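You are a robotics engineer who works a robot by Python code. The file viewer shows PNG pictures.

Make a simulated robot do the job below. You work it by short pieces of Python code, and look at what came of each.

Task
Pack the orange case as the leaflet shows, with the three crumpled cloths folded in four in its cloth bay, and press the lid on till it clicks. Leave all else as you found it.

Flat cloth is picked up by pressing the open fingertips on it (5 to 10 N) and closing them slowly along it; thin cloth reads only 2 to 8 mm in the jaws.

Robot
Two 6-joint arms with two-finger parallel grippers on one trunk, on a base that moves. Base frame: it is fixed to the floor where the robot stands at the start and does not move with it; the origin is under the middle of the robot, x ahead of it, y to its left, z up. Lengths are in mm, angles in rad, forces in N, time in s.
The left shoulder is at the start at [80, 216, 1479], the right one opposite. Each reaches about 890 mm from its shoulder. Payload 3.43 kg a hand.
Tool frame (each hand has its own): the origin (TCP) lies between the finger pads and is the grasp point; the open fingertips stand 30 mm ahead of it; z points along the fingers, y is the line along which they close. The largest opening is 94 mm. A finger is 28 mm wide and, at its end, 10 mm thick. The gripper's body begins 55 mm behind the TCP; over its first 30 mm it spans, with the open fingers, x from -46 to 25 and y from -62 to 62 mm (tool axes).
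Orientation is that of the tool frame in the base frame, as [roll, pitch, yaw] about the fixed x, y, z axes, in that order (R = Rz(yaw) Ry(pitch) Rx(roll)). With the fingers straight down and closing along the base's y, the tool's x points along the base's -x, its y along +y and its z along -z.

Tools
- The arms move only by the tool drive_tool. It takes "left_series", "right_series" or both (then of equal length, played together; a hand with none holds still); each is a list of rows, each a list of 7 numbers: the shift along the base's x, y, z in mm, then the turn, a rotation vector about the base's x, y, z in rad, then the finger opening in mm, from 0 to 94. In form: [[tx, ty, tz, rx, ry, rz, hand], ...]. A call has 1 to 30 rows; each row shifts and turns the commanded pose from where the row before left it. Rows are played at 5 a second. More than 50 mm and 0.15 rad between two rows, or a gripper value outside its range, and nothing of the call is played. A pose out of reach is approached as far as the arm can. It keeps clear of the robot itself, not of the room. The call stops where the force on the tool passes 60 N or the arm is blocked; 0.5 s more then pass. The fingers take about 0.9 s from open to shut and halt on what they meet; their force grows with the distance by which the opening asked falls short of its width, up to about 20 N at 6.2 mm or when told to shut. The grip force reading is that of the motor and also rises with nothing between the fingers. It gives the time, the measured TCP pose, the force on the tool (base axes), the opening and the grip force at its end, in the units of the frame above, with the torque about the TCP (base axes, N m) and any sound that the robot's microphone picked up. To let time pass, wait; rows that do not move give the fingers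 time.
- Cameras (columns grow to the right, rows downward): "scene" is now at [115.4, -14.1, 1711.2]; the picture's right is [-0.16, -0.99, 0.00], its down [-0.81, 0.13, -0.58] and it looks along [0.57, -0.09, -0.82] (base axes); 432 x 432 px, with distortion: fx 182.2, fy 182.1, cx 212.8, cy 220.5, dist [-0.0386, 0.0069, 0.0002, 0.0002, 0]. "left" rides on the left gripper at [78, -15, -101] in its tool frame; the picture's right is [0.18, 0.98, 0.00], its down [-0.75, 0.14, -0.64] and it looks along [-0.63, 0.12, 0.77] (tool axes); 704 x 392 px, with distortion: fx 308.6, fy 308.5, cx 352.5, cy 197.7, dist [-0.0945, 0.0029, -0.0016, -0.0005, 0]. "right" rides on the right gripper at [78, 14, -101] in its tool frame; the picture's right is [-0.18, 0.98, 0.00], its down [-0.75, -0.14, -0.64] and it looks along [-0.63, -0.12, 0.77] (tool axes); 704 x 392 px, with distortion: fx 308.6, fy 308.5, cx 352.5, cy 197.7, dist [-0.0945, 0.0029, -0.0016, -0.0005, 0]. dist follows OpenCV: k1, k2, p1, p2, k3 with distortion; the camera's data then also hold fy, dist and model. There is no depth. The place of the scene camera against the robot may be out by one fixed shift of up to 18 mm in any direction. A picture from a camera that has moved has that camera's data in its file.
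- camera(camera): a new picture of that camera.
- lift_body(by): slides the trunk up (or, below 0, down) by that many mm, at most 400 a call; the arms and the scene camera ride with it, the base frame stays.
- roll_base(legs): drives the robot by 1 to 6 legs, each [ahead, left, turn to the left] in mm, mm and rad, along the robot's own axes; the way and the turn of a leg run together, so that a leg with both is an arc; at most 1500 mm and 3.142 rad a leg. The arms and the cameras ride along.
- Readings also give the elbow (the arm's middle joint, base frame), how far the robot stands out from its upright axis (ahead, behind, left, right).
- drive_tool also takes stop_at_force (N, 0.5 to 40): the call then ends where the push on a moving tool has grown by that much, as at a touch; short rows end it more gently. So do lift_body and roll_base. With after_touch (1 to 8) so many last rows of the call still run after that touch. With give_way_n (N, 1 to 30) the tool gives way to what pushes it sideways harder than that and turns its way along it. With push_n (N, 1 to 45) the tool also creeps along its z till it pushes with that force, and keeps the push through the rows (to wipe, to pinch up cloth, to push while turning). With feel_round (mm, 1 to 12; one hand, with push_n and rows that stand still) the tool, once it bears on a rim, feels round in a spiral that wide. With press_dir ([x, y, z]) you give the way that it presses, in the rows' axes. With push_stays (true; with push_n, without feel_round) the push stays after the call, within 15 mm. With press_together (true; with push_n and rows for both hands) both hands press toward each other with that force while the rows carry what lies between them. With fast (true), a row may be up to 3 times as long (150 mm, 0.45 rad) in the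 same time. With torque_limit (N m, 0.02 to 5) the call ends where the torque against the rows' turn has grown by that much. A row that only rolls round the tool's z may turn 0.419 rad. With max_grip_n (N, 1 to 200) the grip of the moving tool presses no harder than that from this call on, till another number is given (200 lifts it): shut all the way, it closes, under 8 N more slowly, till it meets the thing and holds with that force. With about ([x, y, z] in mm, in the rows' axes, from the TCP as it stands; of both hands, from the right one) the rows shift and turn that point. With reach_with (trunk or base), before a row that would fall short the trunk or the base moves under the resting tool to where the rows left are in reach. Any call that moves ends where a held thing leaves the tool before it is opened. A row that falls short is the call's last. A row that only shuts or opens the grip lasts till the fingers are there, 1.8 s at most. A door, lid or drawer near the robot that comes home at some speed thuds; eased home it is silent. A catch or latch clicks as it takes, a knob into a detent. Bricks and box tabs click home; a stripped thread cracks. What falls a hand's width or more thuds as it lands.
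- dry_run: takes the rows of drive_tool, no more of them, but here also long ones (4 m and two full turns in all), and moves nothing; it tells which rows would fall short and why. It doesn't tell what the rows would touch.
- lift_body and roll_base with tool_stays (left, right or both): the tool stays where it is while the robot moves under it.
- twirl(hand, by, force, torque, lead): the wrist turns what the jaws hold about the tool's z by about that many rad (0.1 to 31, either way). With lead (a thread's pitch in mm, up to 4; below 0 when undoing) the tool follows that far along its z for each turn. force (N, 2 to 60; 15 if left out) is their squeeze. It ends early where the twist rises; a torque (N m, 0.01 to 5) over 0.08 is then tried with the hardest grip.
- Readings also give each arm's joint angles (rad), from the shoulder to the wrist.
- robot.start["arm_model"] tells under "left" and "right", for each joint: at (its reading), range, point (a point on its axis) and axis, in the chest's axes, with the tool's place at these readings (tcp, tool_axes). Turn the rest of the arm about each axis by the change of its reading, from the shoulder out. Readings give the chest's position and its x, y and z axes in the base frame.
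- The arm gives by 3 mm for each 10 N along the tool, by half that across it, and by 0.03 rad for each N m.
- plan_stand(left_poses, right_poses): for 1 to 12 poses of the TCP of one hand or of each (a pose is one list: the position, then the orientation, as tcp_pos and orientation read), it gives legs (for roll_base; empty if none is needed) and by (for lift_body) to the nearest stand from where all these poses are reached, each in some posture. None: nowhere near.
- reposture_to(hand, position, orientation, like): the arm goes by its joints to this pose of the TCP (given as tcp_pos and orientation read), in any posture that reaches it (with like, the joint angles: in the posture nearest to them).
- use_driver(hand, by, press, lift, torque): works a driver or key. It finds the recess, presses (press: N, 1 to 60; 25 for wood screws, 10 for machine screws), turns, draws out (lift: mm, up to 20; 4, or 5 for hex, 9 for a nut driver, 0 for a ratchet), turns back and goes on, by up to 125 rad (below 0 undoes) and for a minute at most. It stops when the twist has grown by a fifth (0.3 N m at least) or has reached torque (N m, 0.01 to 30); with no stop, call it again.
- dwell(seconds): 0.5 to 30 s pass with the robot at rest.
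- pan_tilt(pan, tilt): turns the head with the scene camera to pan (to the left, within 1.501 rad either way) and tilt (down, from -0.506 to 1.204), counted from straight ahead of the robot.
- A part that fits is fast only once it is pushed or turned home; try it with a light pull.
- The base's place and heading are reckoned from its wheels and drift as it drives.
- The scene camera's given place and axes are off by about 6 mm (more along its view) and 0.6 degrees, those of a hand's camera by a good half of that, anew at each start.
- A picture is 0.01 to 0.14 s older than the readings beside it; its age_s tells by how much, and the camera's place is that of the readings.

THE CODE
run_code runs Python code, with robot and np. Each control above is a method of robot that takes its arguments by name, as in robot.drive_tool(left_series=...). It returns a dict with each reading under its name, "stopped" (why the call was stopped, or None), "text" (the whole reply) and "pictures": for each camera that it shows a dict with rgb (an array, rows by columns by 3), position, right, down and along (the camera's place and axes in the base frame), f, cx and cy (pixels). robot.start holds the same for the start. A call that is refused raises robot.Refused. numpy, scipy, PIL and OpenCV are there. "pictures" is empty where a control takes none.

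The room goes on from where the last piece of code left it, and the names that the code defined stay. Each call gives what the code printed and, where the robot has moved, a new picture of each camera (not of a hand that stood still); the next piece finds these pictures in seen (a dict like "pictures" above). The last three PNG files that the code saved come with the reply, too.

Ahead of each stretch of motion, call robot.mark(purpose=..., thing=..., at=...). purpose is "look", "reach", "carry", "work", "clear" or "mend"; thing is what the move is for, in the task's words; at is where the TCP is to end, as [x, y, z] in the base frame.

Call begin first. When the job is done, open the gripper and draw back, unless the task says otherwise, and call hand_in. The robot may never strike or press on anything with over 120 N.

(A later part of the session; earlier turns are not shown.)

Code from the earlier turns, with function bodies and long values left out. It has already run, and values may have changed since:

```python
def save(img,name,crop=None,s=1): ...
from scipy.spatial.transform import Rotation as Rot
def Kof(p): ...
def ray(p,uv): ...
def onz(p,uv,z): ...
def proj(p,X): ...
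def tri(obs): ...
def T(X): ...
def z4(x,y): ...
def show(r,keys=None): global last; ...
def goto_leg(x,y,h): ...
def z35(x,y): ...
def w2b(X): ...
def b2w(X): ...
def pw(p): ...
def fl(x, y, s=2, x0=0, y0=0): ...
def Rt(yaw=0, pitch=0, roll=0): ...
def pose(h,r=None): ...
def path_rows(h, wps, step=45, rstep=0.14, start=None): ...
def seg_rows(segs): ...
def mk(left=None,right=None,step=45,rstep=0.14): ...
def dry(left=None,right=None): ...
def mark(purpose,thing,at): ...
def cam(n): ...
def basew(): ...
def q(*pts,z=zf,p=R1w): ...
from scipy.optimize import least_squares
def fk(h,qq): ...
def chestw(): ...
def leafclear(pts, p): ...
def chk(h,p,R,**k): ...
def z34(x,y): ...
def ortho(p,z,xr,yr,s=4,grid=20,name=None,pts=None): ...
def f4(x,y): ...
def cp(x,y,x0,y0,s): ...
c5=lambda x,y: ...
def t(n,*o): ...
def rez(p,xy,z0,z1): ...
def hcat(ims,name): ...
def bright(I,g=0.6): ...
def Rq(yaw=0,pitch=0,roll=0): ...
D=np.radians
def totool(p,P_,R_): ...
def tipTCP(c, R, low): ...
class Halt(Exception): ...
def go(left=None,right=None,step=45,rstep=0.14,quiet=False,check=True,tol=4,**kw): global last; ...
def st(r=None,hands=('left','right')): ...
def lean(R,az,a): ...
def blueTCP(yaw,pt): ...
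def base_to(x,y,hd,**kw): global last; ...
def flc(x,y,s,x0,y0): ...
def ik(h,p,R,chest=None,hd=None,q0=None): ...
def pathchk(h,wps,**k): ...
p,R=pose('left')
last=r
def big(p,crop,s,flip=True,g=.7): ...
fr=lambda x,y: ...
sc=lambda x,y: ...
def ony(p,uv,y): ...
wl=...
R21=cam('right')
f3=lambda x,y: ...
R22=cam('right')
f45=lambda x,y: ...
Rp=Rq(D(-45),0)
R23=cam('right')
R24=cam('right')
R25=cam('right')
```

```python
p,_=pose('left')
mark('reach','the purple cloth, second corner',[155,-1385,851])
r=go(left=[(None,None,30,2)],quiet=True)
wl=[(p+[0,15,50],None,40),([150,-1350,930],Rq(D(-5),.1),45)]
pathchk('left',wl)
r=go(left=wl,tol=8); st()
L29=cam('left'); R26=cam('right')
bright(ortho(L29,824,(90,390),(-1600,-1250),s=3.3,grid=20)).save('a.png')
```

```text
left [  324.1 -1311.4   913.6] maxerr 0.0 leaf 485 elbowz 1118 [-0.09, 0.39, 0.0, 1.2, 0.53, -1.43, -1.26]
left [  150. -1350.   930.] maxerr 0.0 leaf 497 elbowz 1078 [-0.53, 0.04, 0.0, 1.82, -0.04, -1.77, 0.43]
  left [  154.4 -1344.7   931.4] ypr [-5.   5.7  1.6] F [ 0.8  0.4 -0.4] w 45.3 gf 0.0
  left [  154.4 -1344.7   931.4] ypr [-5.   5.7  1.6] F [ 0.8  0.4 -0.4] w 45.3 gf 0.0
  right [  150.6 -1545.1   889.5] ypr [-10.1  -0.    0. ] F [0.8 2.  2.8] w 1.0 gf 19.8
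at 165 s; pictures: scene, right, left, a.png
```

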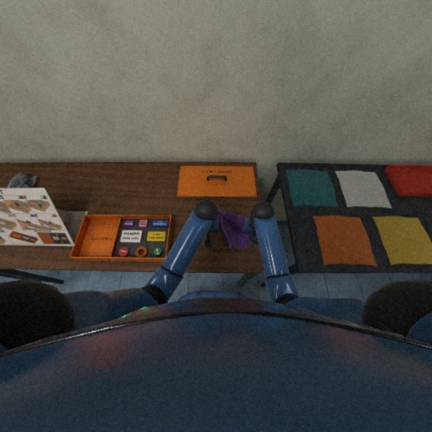

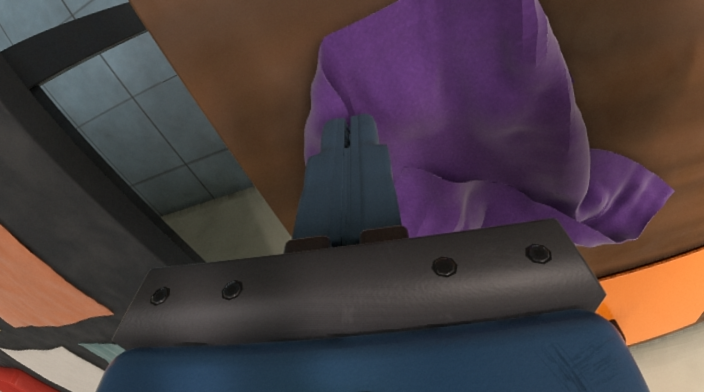

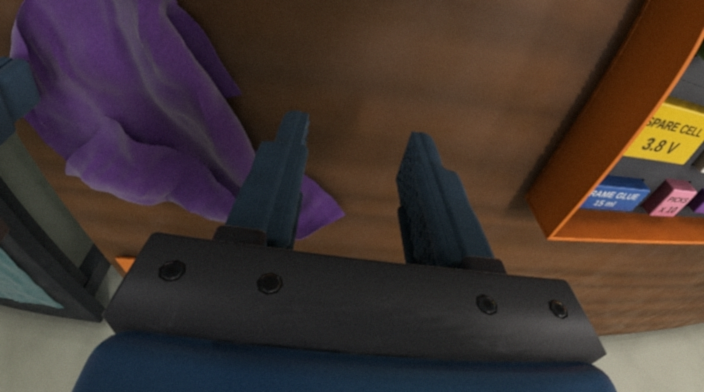

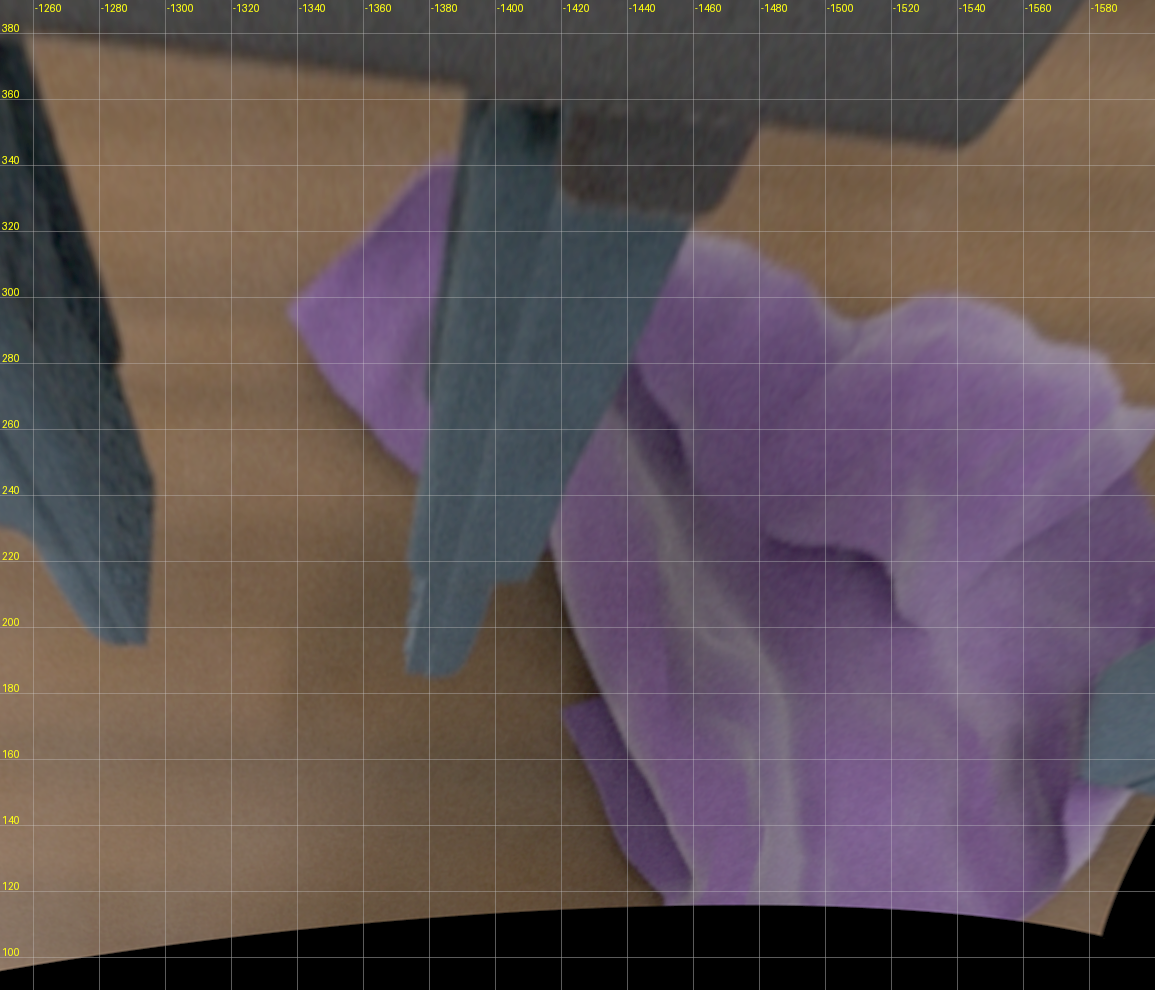

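```python
cmd={}
_path_rows=path_rows
def startpose(h):
    if np.linalg.norm(last[h+'_force'])>4.5 and h in cmd and np.linalg.norm(cmd[h][0]-pose(h)[0])<15: return cmd[h]
    return pose(h)
def path_rows(h,wps,step=45,rstep=0.14,start=None): return _path_rows(h,wps,step,rstep,start or startpose(h))
_go=go
def go(left=None,right=None,**kw):
    ends={}
    for h,w in (('left',left),('right',right)):
        if w:
            p,R=startpose(h)
            for x in w:
                if x[0] is not None: p=np.array(x[0],float)
                if len(x)>1 and x[1] is not None: R=x[1]
            ends[h]=(p,R)
    t0=last['time']
    try: return _go(left,right,**kw)
    finally:
        if last['time']!=t0:
            for h in ends:
                if last['stopped']: cmd.pop(h,None)
                else: cmd[h]=ends[h]
def scene_avg(n=4):
    ps=[cam('scene') for i in range(n)]; p=ps[-1]; p['rgb']=np.mean([x['rgb'] for x in ps],0).astype(np.uint8); return p
S10=scene_avg()
big(R26,(0,130,420,392),3.4).save('a.png'); big(L29,(340,140,704,392),3.6).save('b.png'); big(S10,(190,190,270,270),11,False).save('c.png')
```

```text
at 165 s; pictures: a.png, b.png, c.png
```

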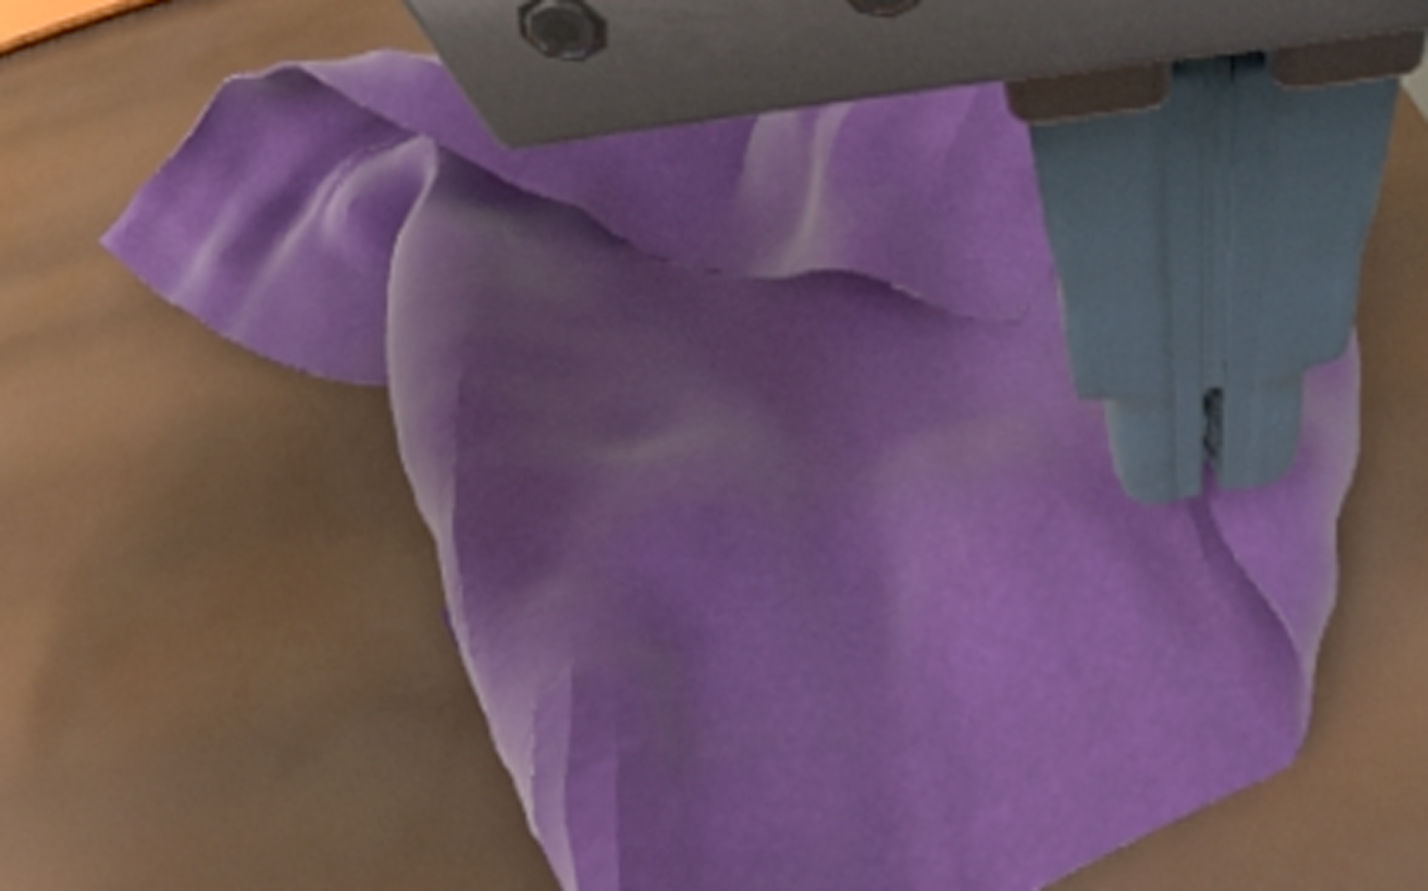

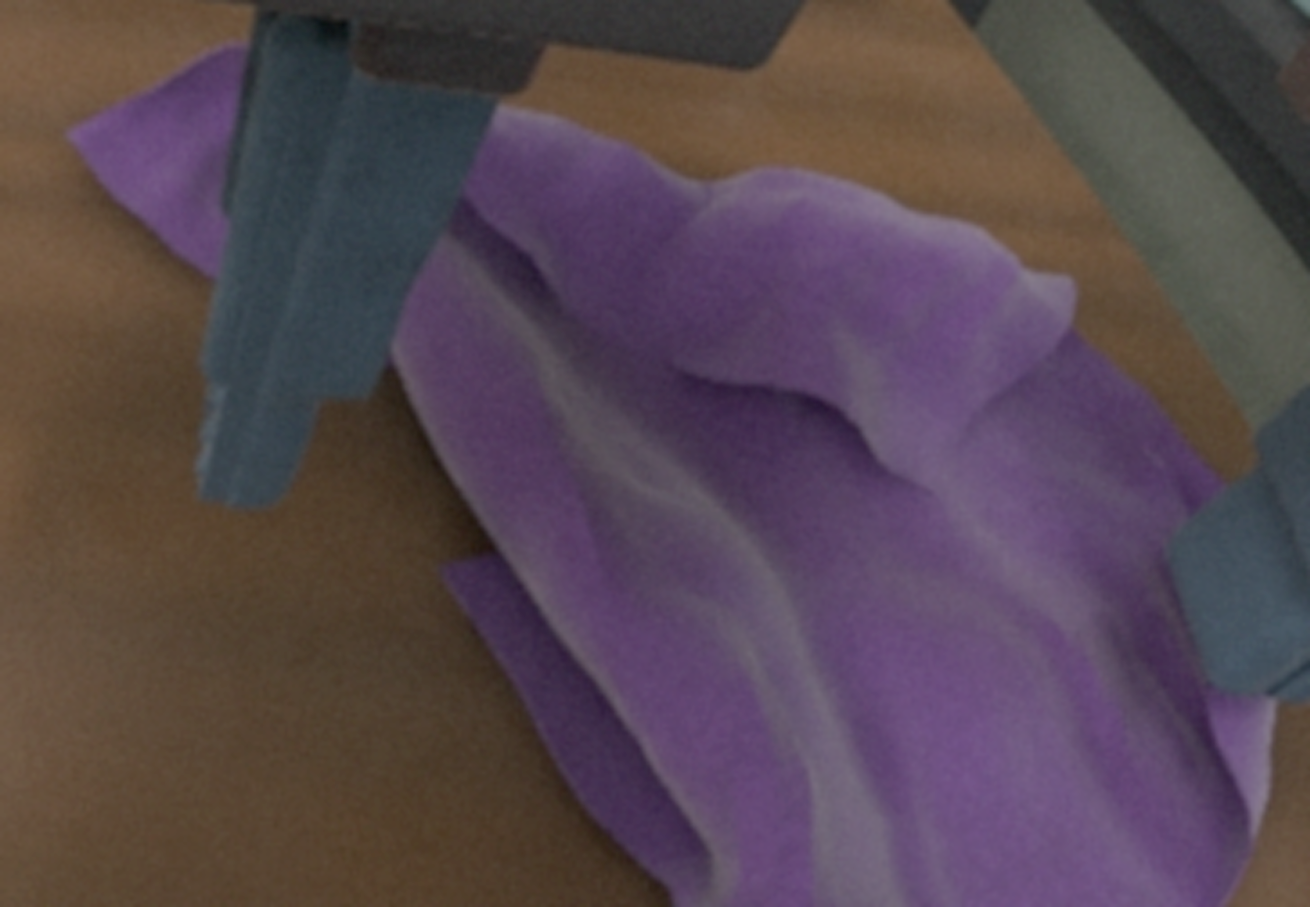

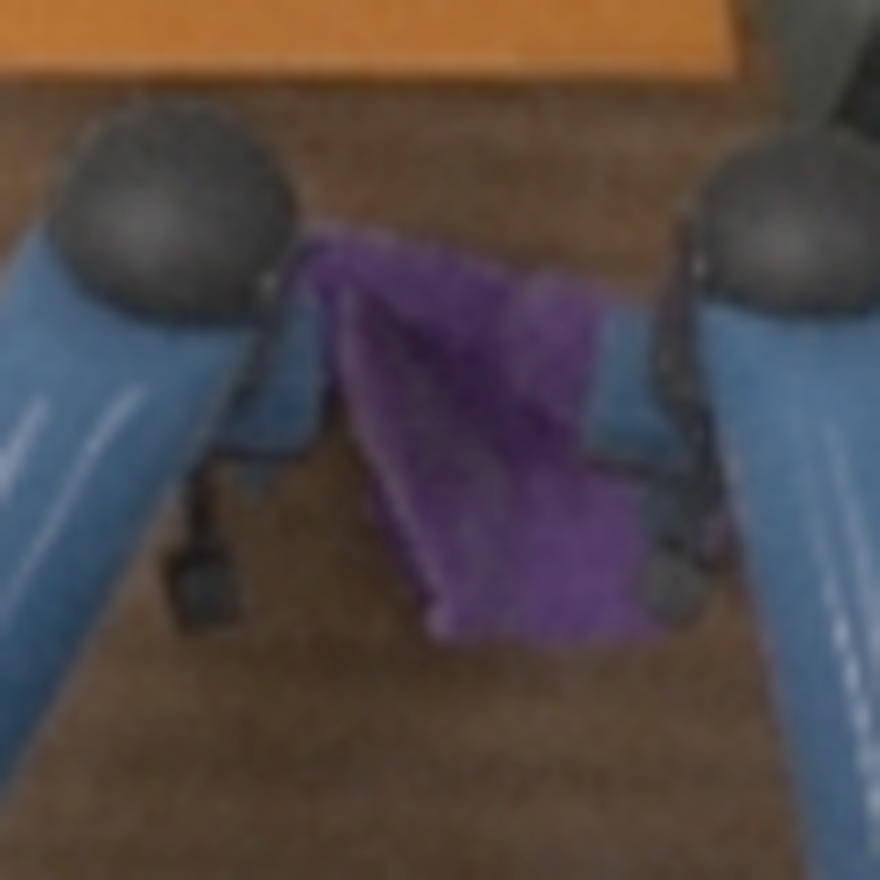

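```python
mark('work','the purple cloth',[150,-1590,965])
r=go(right=[([150,-1590,965],Rq(D(5),.1),0)],left=[([130,-1385,930],Rq(D(-5),.1),45)],step=20)
L29=cam('left'); R26=cam('right')
big(L29,(300,140,704,392),3.4).save('b.png')
bright(ortho(L29,824,(90,390),(-1600,-1250),s=3.3,grid=20)).save('a.png')
```

```text
left [  130.7 -1385.4   930.1] ypr [-4.7  5.5  0.2] F [-0.4  1.8  0.1] w 45.3 gf 0.1
  right [  150.  -1590.3   965.4] ypr [5.1 5.5 0.3] F [-1.2  0.9 -1.9] w 1.0 gf 19.9
at 167 s; pictures: scene, right, left, b.png, a.png
```

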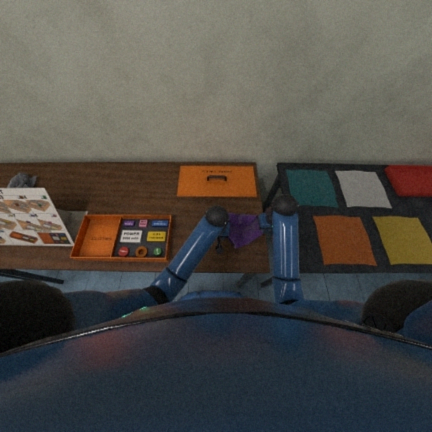

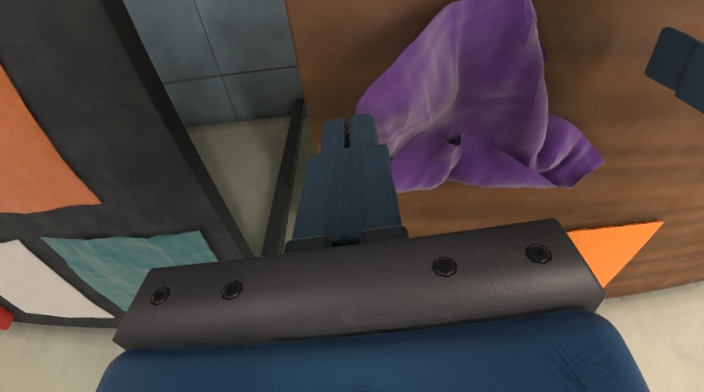

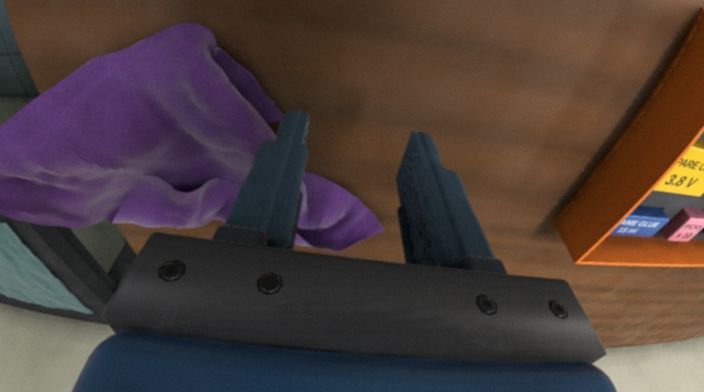

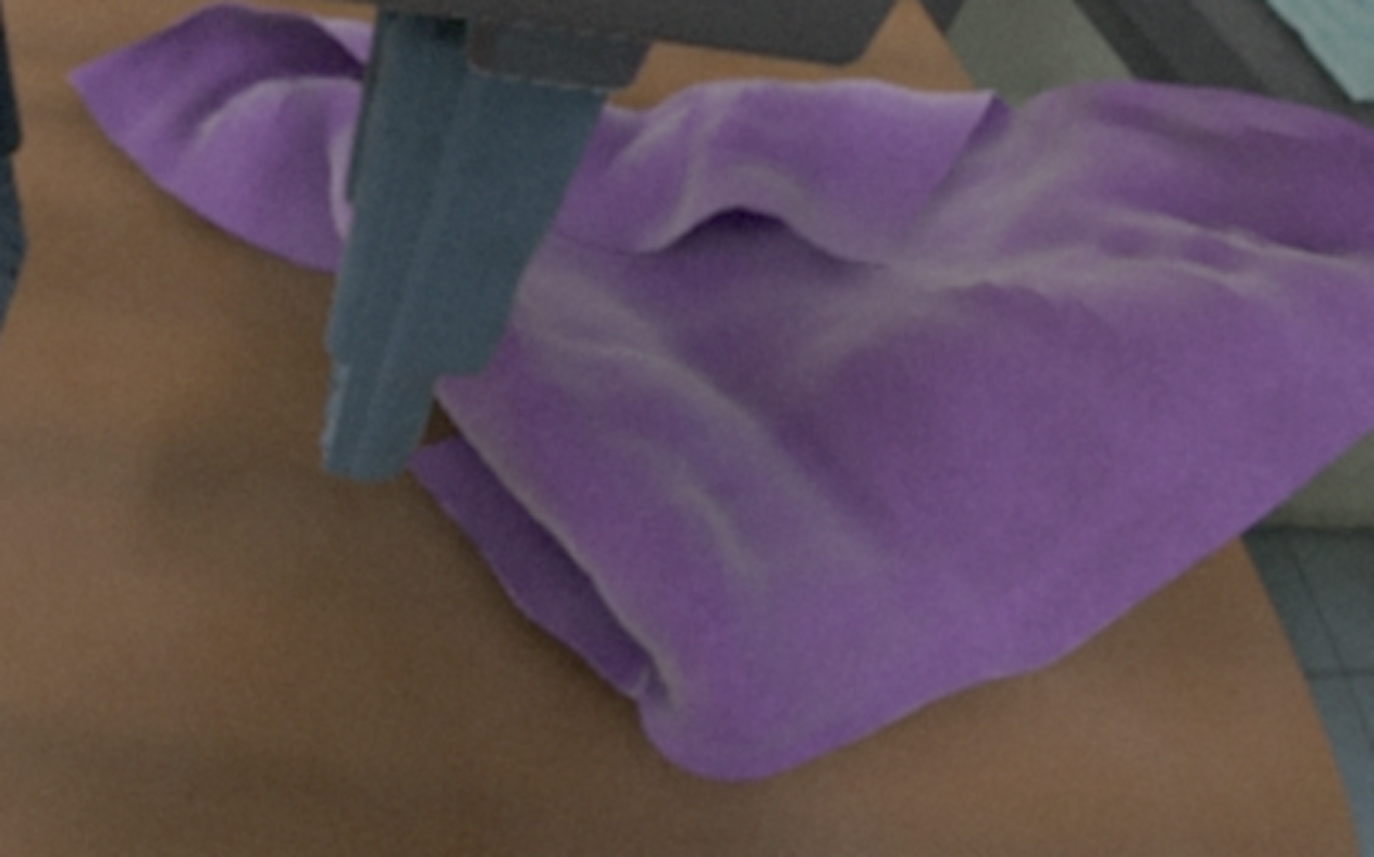

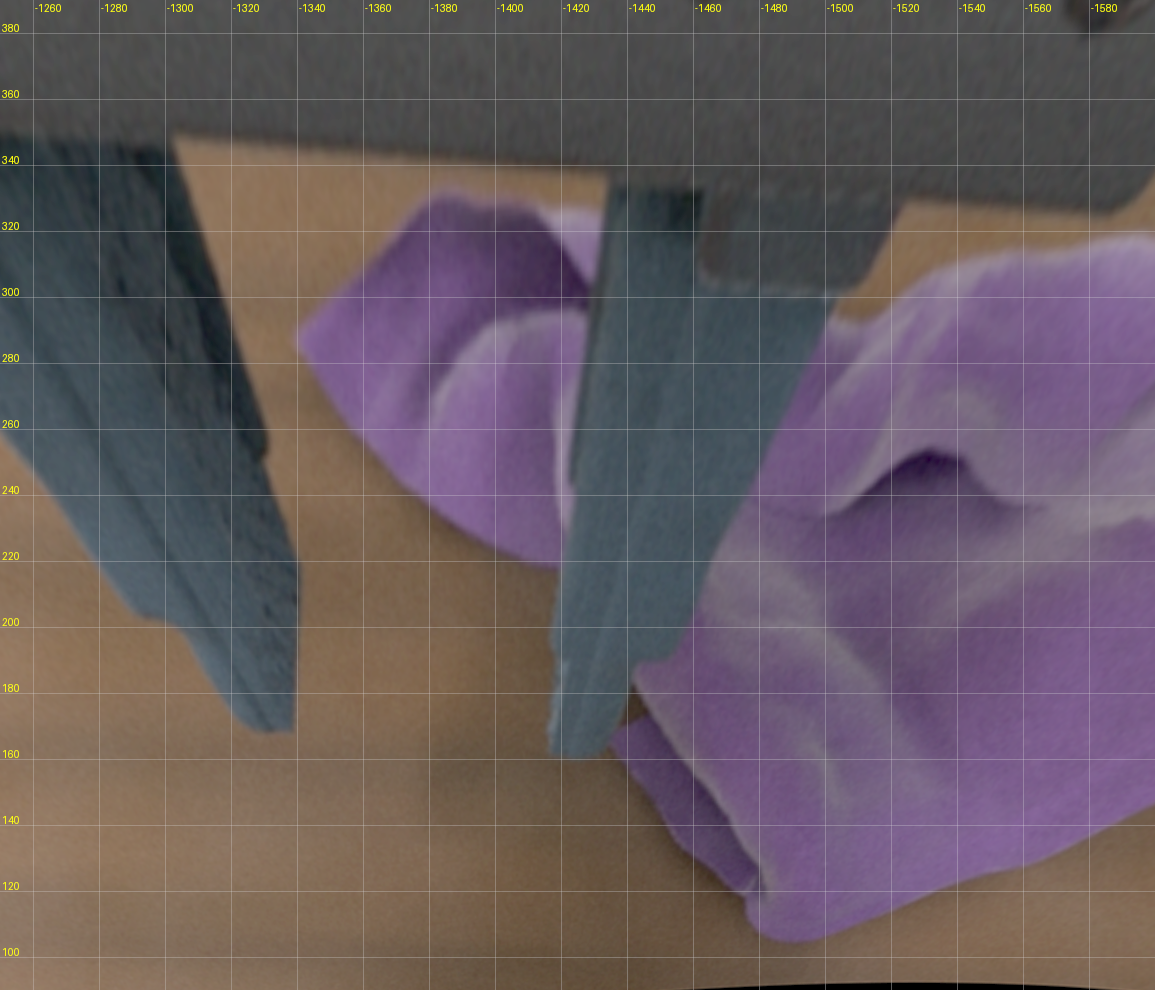

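```python
wr=[([190,-1540,1100],Rq(D(12),.6),0),([255,-1470,1215],Rq(D(20),.95),0)]
wl=[([150,-1290,980],Rq(D(-35),.55),60),([170,-1215,1025],Rq(D(-65),1.0),70)]
pathchk('right',wr); pathchk('left',wl)
mark('work','the purple cloth',[255,-1470,1215])
r=go(right=wr,left=wl,step=28)
r=robot.dwell(seconds=1.0); last=r
L30=cam('left'); S11=scene_avg(); R27=cam('right')
big(L30,(220,130,480,392),4,True,.6).save('a.png'); big(S11,(190,130,290,240),9,False,.6).save('b.png')
```

```text
right [  190. -1540.  1100.] maxerr 0.0 leaf 828 elbowz 1074 [-0.11, -0.07, 0.0, 2.41, 0.06, -1.74, -0.07]
right [  255. -1470.  1215.] maxerr 0.0 leaf 763 elbowz 1076 [-0.23, 0.15, 0.0, 2.42, 0.1, -1.63, -0.06]
left [  150. -1290.   980.] maxerr 0.0 leaf 552 elbowz 1074 [-0.26, -0.24, 0.0, 2.17, 0.18, -1.41, -0.33]
left [  170. -1215.  1025.] maxerr 0.0 leaf 381 elbowz 1075 [0.35, -0.13, 0.0, 2.01, 1.0, -1.67, -1.26]
  left [  169.7 -1214.5  1025.1] ypr [-65.4  57.2  -0.2] F [-1.6  0.3  1.4] w 70.3 gf 0.1
  right [  255.5 -1469.8  1215. ] ypr [19.7 54.6 -0. ] F [ 0.1  0.9 -0.3] w 1.0 gf 20.2
at 173 s; pictures: scene, right, left, a.png, b.png
```

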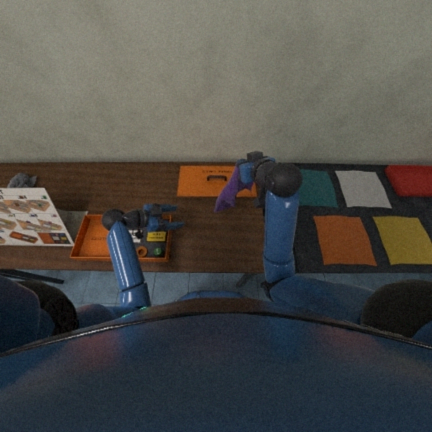

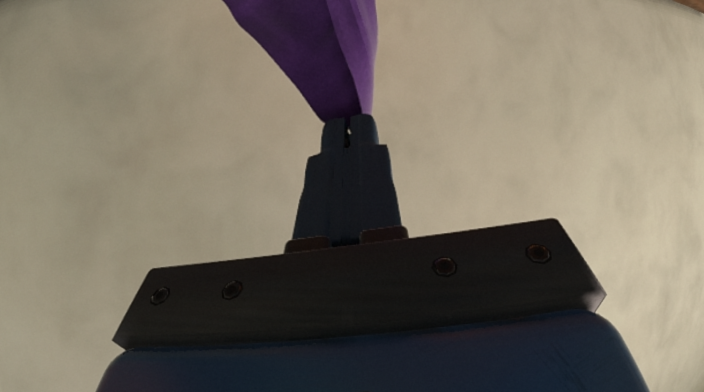

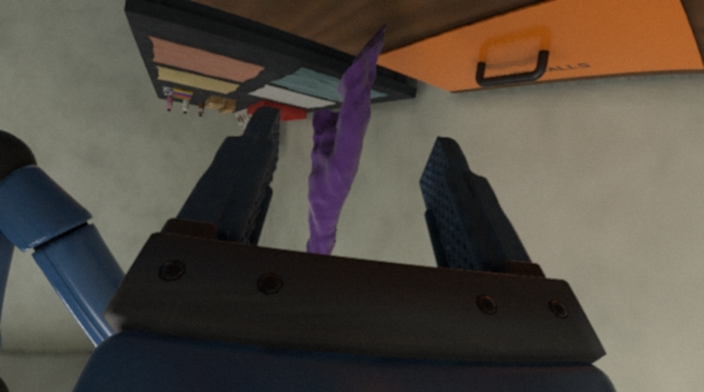

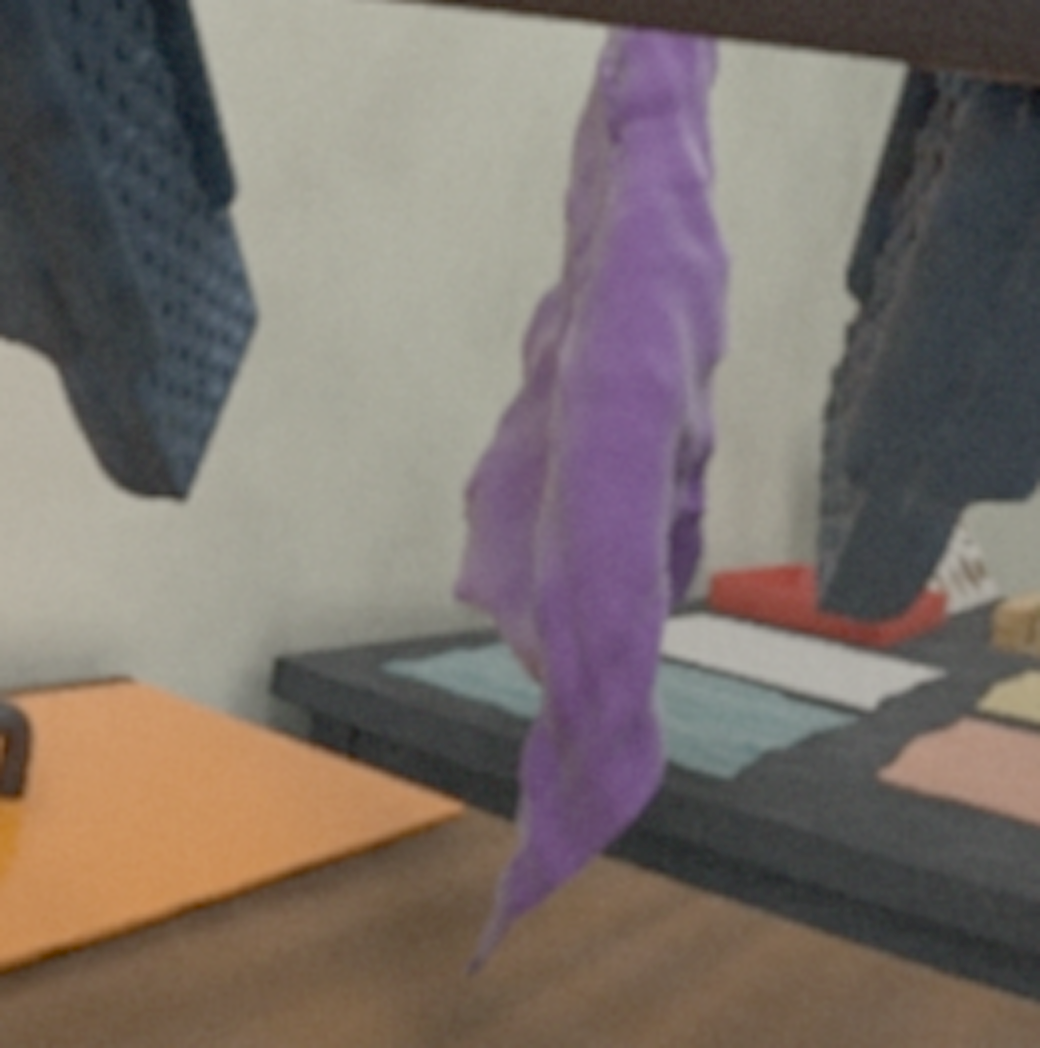

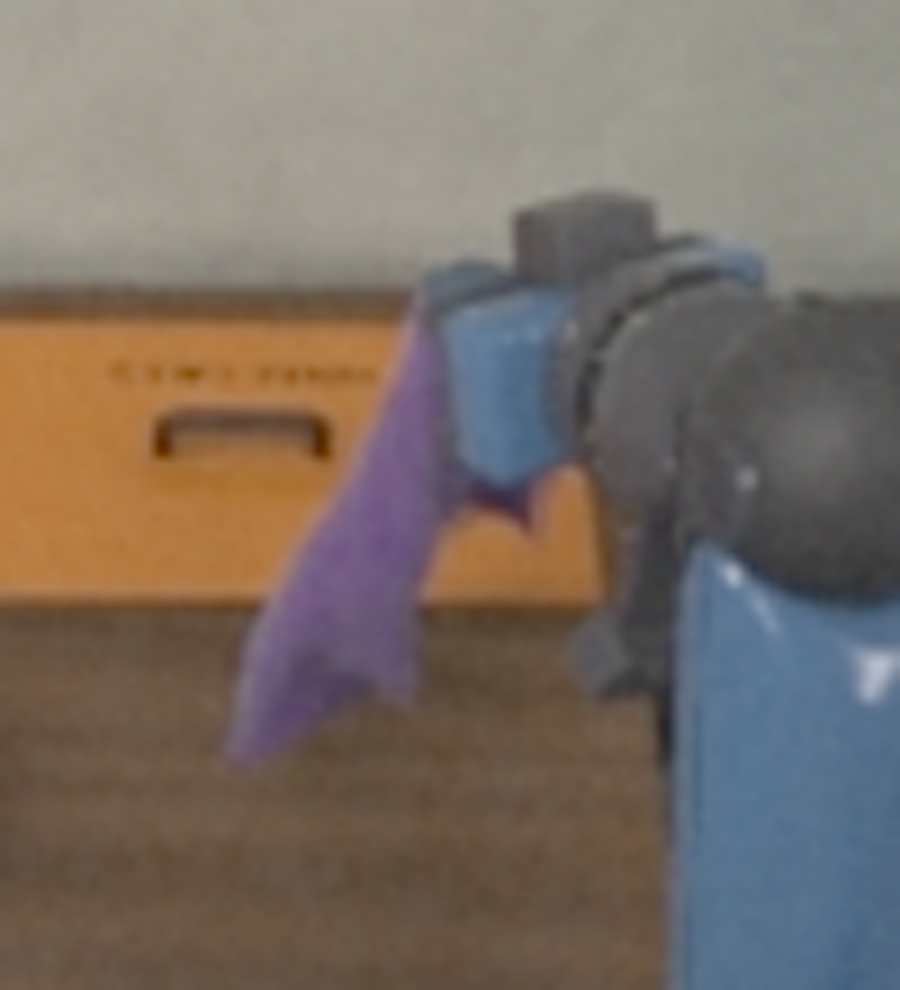

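```python
big(S11,(60,150,280,280),6.5,False,.6).save('a.png')
print('lidFR',onz(L30,fl(465,808,4,220,130),826),onz(R26,(663,222),826),onz(L29,(577,263),872),onz(L29,(703,8),872))
p,R=pose('left'); 
tips=[p+R@[0,s*40,30] for s in (1,-1)]; print(tips,(proj(S11,tips)-[60,150]+.5)*6.5)
for X in [(395,-1174,828),(393,-1606,828),(40,-737,872),(38,-1166,872),(257,-1166,872),(259,-737,872)]: print(X,(proj(S11,X)-[60,150]+.5)*6.5)
```

```text
lidFR [  394.9 -1607.6   826. ] [  398.2 -1174.1   826. ] [  259.5 -1159.6   872. ] [   41.  -1217.9   872. ]
[array([  216.7, -1220.7,  1008.4]), array([  143.9, -1254. ,  1008.7])] [[752.  391.7]
 [794.8 495. ]]
(395, -1174, 828) [[756.8 316.6]]
(393, -1606, 828) [[1270.5  320.4]]
(40, -737, 872) [[ 65.9 713.2]]
(38, -1166, 872) [[682.8 723.4]]
(257, -1166, 872) [[718.2 436.5]]
(259, -737, 872) [[165.5 432.8]]
at 173 s; pictures: a.png
```

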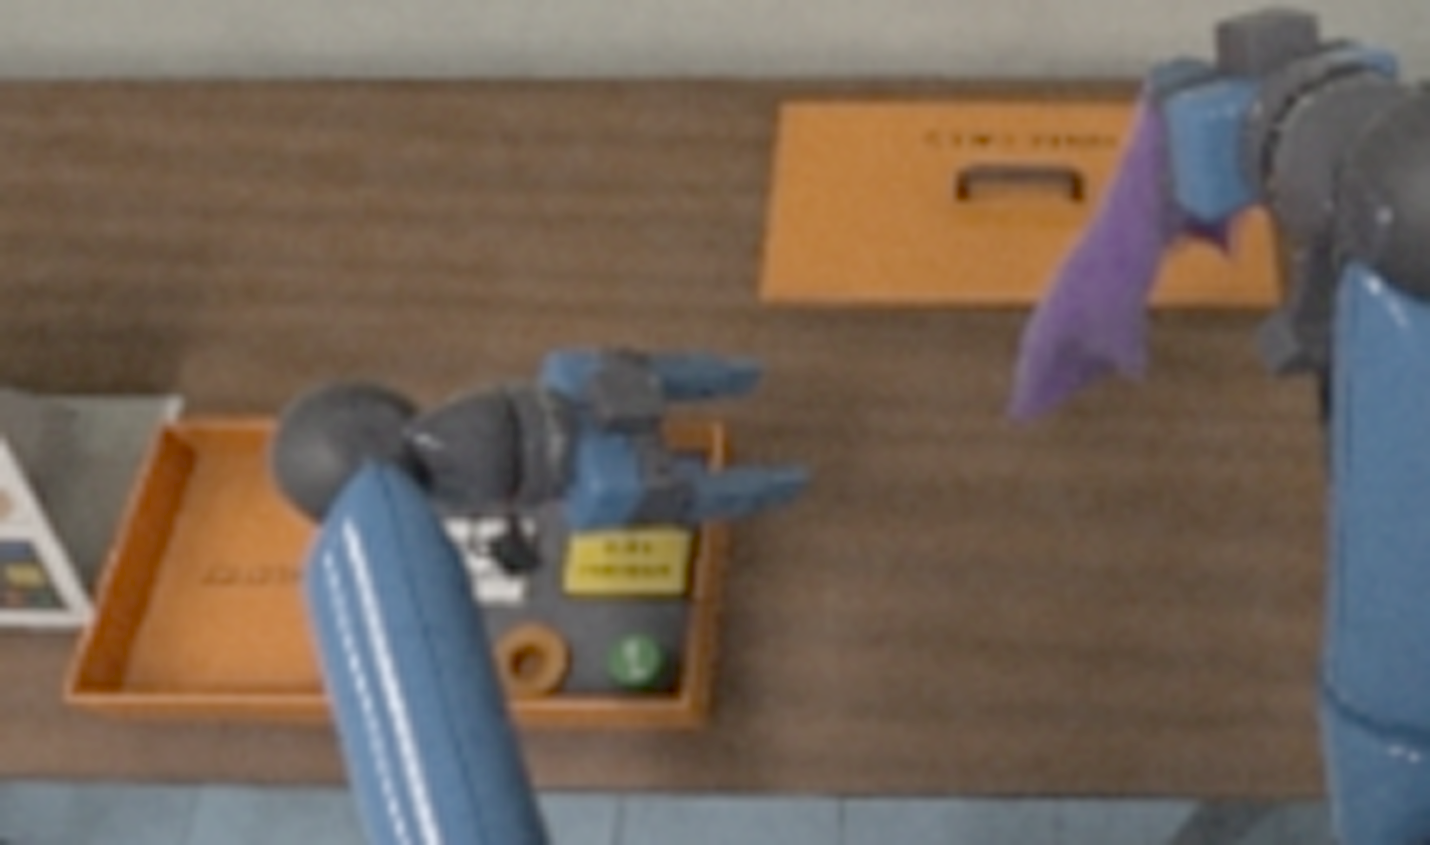

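```python
def corr(p,x):
    q=dict(p); Rc=np.stack([p['right'],p['down'],p['along']],1); q['position']=p['position']+Rc@x[:3]
    Rn=Rc@Rot.from_rotvec(x[3:]).as_matrix(); q['right'],q['down'],q['along']=Rn.T; return q
X3=np.array([tips[0],tips[1],(397,-1174,827),(395,-1607,827),(42,-737,872),(40,-1165,872),(259,-1165,872),(261,-737,872)],float)
U=np.array([cp(*a,60,150,6.5) for a in [(757,375),(803,480),(761,300),(1282,303),(66,700),(692,707),(722,423),(166,423)]])
s=least_squares(lambda x:np.r_[((proj(corr(S11,x),X3)-U)/.4).ravel(),x[:3]/10,x[3:]/.01],np.zeros(6),x_scale=[10,10,10,.01,.01,.01])
SC=s.x; print(SC[:3],SC[3:]*1000,s.fun[:16])
_cam=cam
def cam(n): p=_cam(n); return corr(p,SC) if n=='scene' else p
S11c=corr(S11,SC); fL=lambda x,y:fl(x,y,4,220,130); sc=lambda x,y:cp(x,y,190,130,9)
t('tip',(L30,fL(470,975)),(S11c,sc(235,765)))
for a in [(457,595),(680,600),(660,770)]:
    for b in [(408,702),(530,537)]: t(str((a,b)),(L30,fL(*a)),(S11c,sc(*b)))
```

```text
[-6.2  7.3  9.1] [-3.7 -0.6  5.1] [ 0.6  0.2 -0.1 -0.2  0.3  0.6 -0.5 -0.1  0.6  0.8 -1.2  0.8  0.2 -0.9  0.  -1.1]
tip [  257.  -1383.8   870.8] [0.6 0.6]
((457, 595), (408, 702)) [  290.9 -1458.6   936.8] [31.5 31.5]
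((457, 595), (530, 537)) [  370.7 -1541.1   929.8] [5. 5.]
((680, 600), (408, 702)) [  246.8 -1466.2   960.5] [2.8 2.8]
((680, 600), (530, 537)) [  304.  -1537.3   965.6] [28.6 28.6]
((660, 770), (408, 702)) [  260.7 -1474.9   912.2] [10.3 10.3]
((660, 770), (530, 537)) [  321.4 -1548.2   910.8] [47. 47.]
at 173 s; pictures: none, as the robot has not moved
```

```python
def spin(R,a): return R@Rot.from_euler('z',a).as_matrix()
Rb=Rq(D(20),.8)
wr=[([260,-1470,1215],spin(Rq(D(20),.88),D(65)),0),([265,-1470,1215],spin(Rb,D(130)),0)]
pathchk('right',wr)
r=go(right=wr,rstep=.13)
r=robot.dwell(seconds=1.0); last=r
L30=cam('left'); S11=scene_avg(); R27=cam('right')
big(L30,(220,130,480,392),4,True,.6).save('a.png'); big(S11,(190,130,290,240),9,False,.6).save('b.png')
```

```text
right [  260. -1470.  1215.] maxerr 0.0 leaf 763 elbowz 1086 [-0.23, 0.21, 0.0, 2.39, 0.09, -1.73, 1.07]
right [  265. -1470.  1215.] maxerr 0.0 leaf 763 elbowz 1093 [-0.23, 0.27, 0.0, 2.35, 0.09, -1.83, 2.21]
  right [  265.  -1470.1  1214.5] ypr [-100.2  -27.1   38.1] F [-1.1 -0.2 -0.8] w 1.0 gf 20.3
at 183 s; pictures: scene, right, a.png, b.png
```

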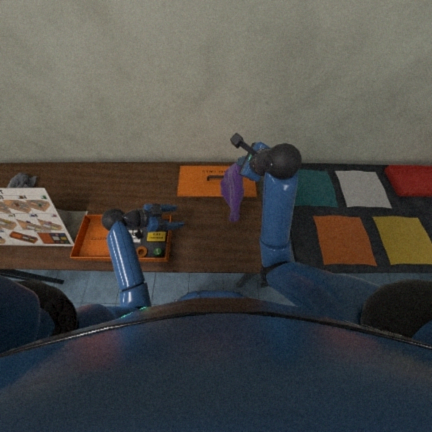

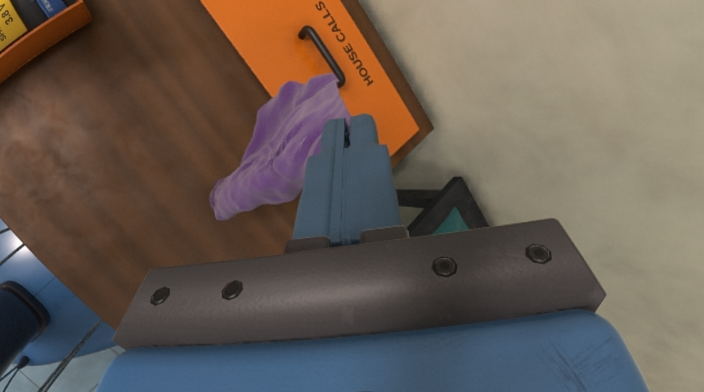

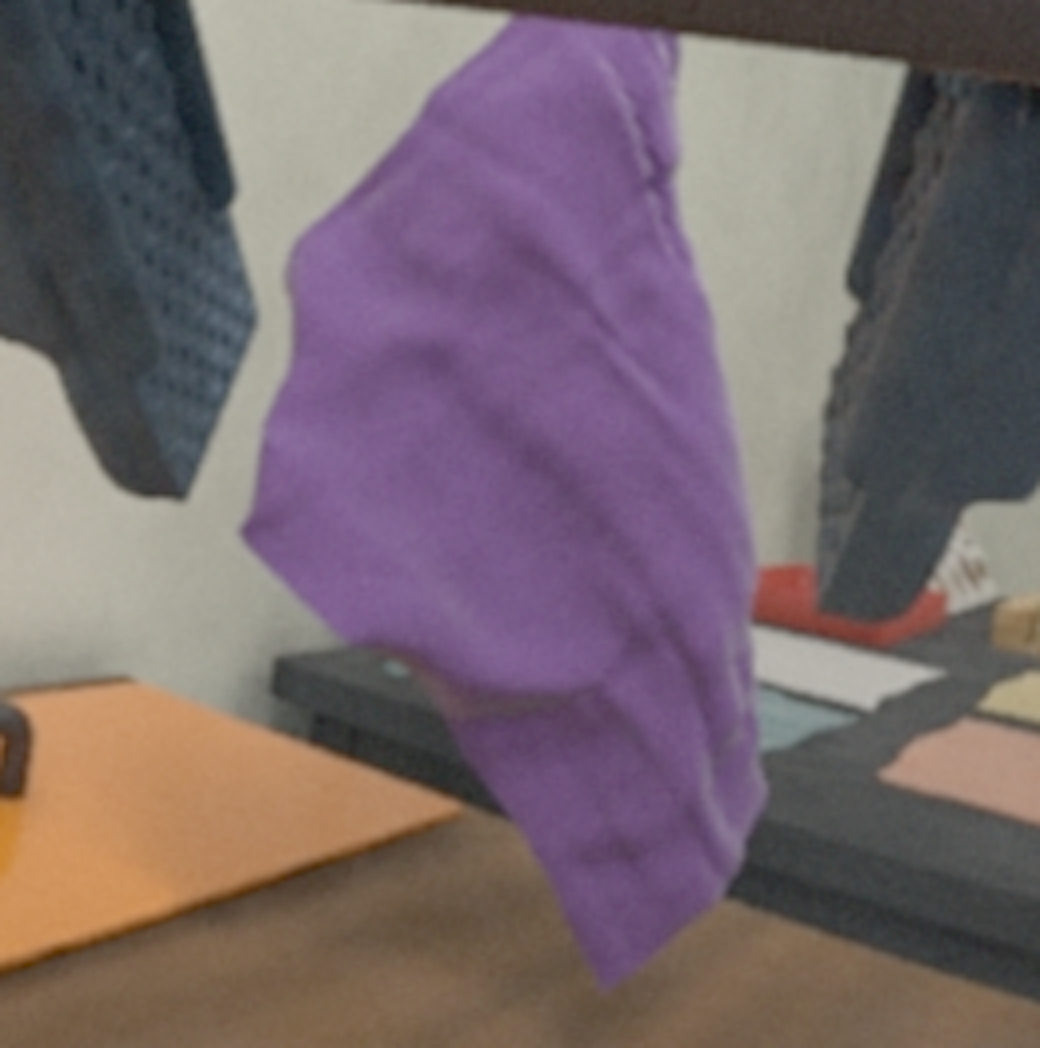

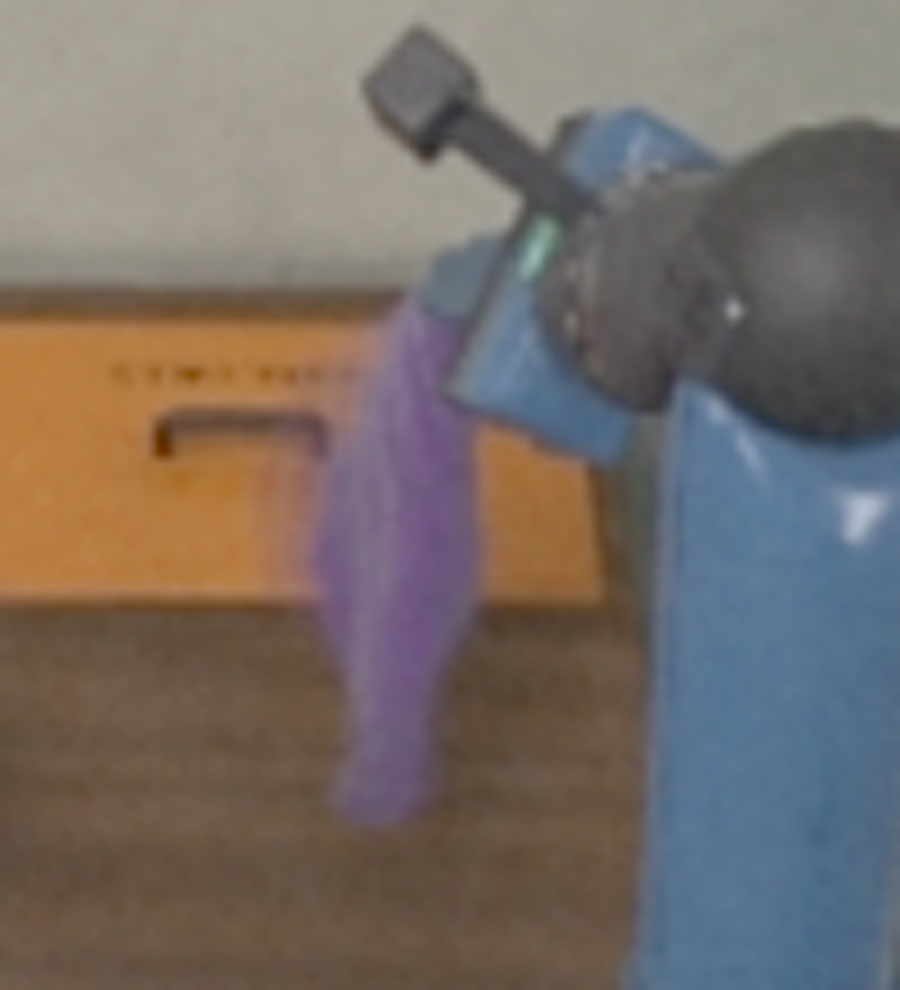

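```python
ims=[];sims=[]
for i in range(5):
    r=robot.dwell(seconds=0.7); last=r
    L30=cam('left'); S11=cam('scene')
    ims.append(big(L30,(260,130,440,392),1.7,True,.6)); sims.append(big(S11,(200,150,270,235),4.4,False,.6))
hcat(ims,'a.png'); hcat(sims,'b.png'); print(last['time'])
```

```text
190.2
at 190 s; pictures: scene, a.png, b.png
```

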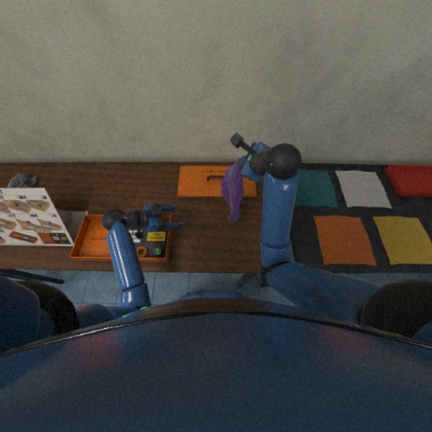

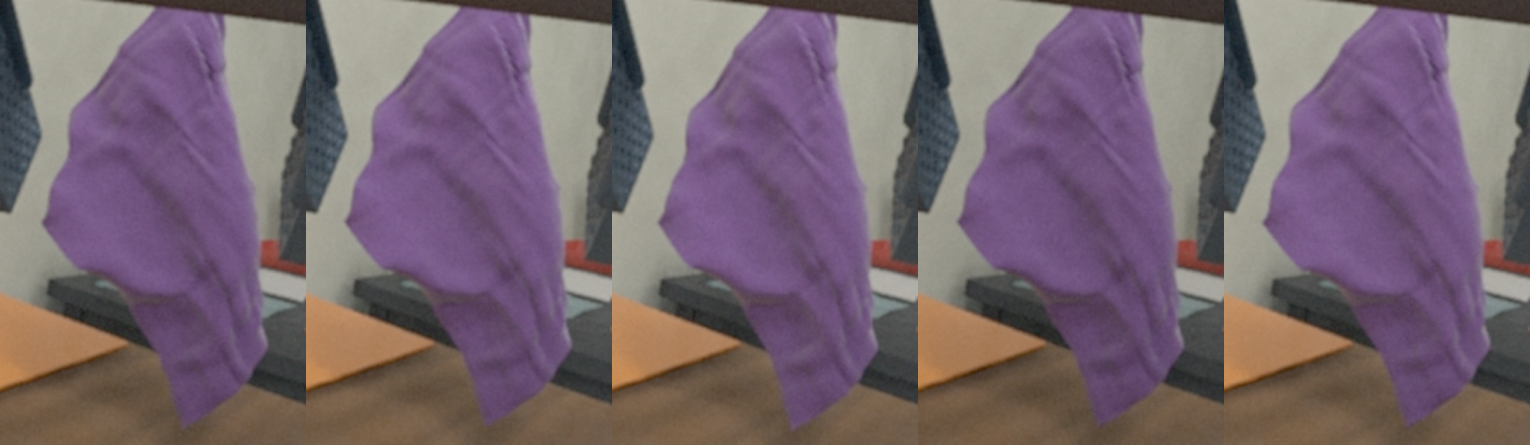

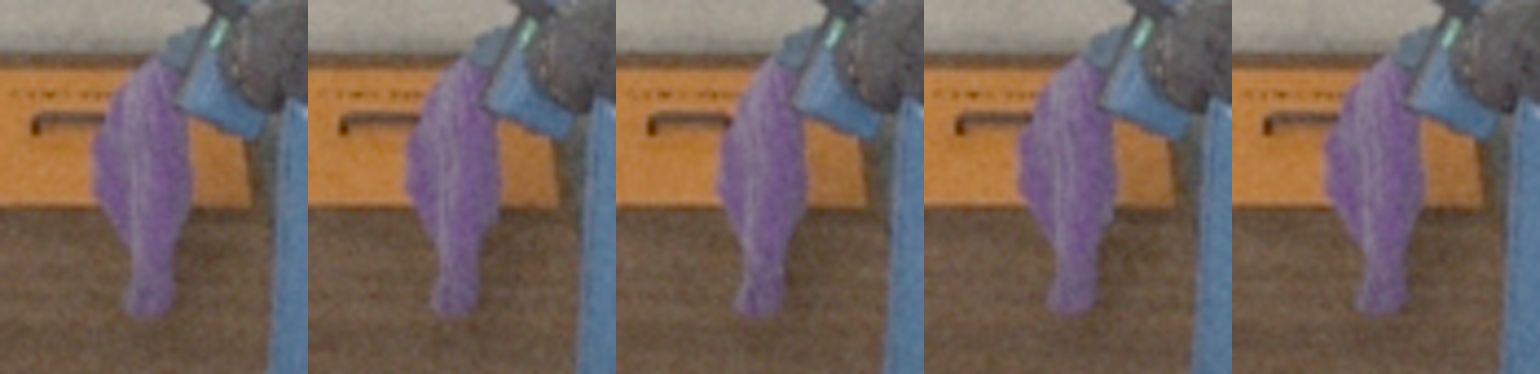

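```python
def yawed(R,a): return Rot.from_euler('z',a).as_matrix()@R
p,R=pose('right')
for a in (70,85,100):
    for P_ in ([230,-1470,1215],[200,-1450,1215]):
        pathchk('right',[(P_,yawed(R,D(a)),0)])
```

```text
right [  230. -1470.  1215.] maxerr 39.4 leaf 764 elbowz 1100 [0.07, 0.36, 0.0, 2.07, 1.06, -1.99, 1.36]
right [  200. -1450.  1215.] maxerr 38.3 leaf 746 elbowz 1100 [0.03, 0.29, 0.0, 2.17, 1.05, -1.99, 1.42]
right [  230. -1470.  1215.] maxerr 65.6 leaf 764 elbowz 1101 [0.07, 0.38, 0.0, 1.97, 1.15, -1.99, 1.18]
right [  200. -1450.  1215.] maxerr 63.2 leaf 746 elbowz 1100 [0.02, 0.32, 0.0, 2.08, 1.15, -1.99, 1.24]
right [  230. -1470.  1215.] maxerr 95.3 leaf 764 elbowz 1101 [0.05, 0.4, 0.0, 1.89, 1.21, -1.99, 1.01]
right [  200. -1450.  1215.] maxerr 92.0 leaf 746 elbowz 1100 [0.01, 0.34, 0.0, 1.99, 1.22, -1.99, 1.08]
at 190 s; pictures: none, as the robot has not moved
```

```python
wr=[([250,-1480,1215],spin(Rq(D(25),.85),D(30)),0)]
pathchk('right',wr)
r=go(right=wr,rstep=.1)
r=robot.dwell(seconds=1.5); last=r
L30=cam('left'); S11=scene_avg(3); R27=cam('right')
big(L30,(220,130,480,392),4,True,.6).save('a.png'); big(S11,(190,130,290,240),9,False,.6).save('b.png')
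```

```text
right [  250. -1480.  1215.] maxerr 0.0 leaf 764 elbowz 1092 [-0.16, 0.21, 0.0, 2.41, 0.21, -1.79, 0.39]
  right [  250.6 -1479.3  1214.9] ypr [-16.4  40.1  30. ] F [ 0.5 -0.6 -0.3] w 1.0 gf 20.2
at 197 s; pictures: scene, right, a.png, b.png
```

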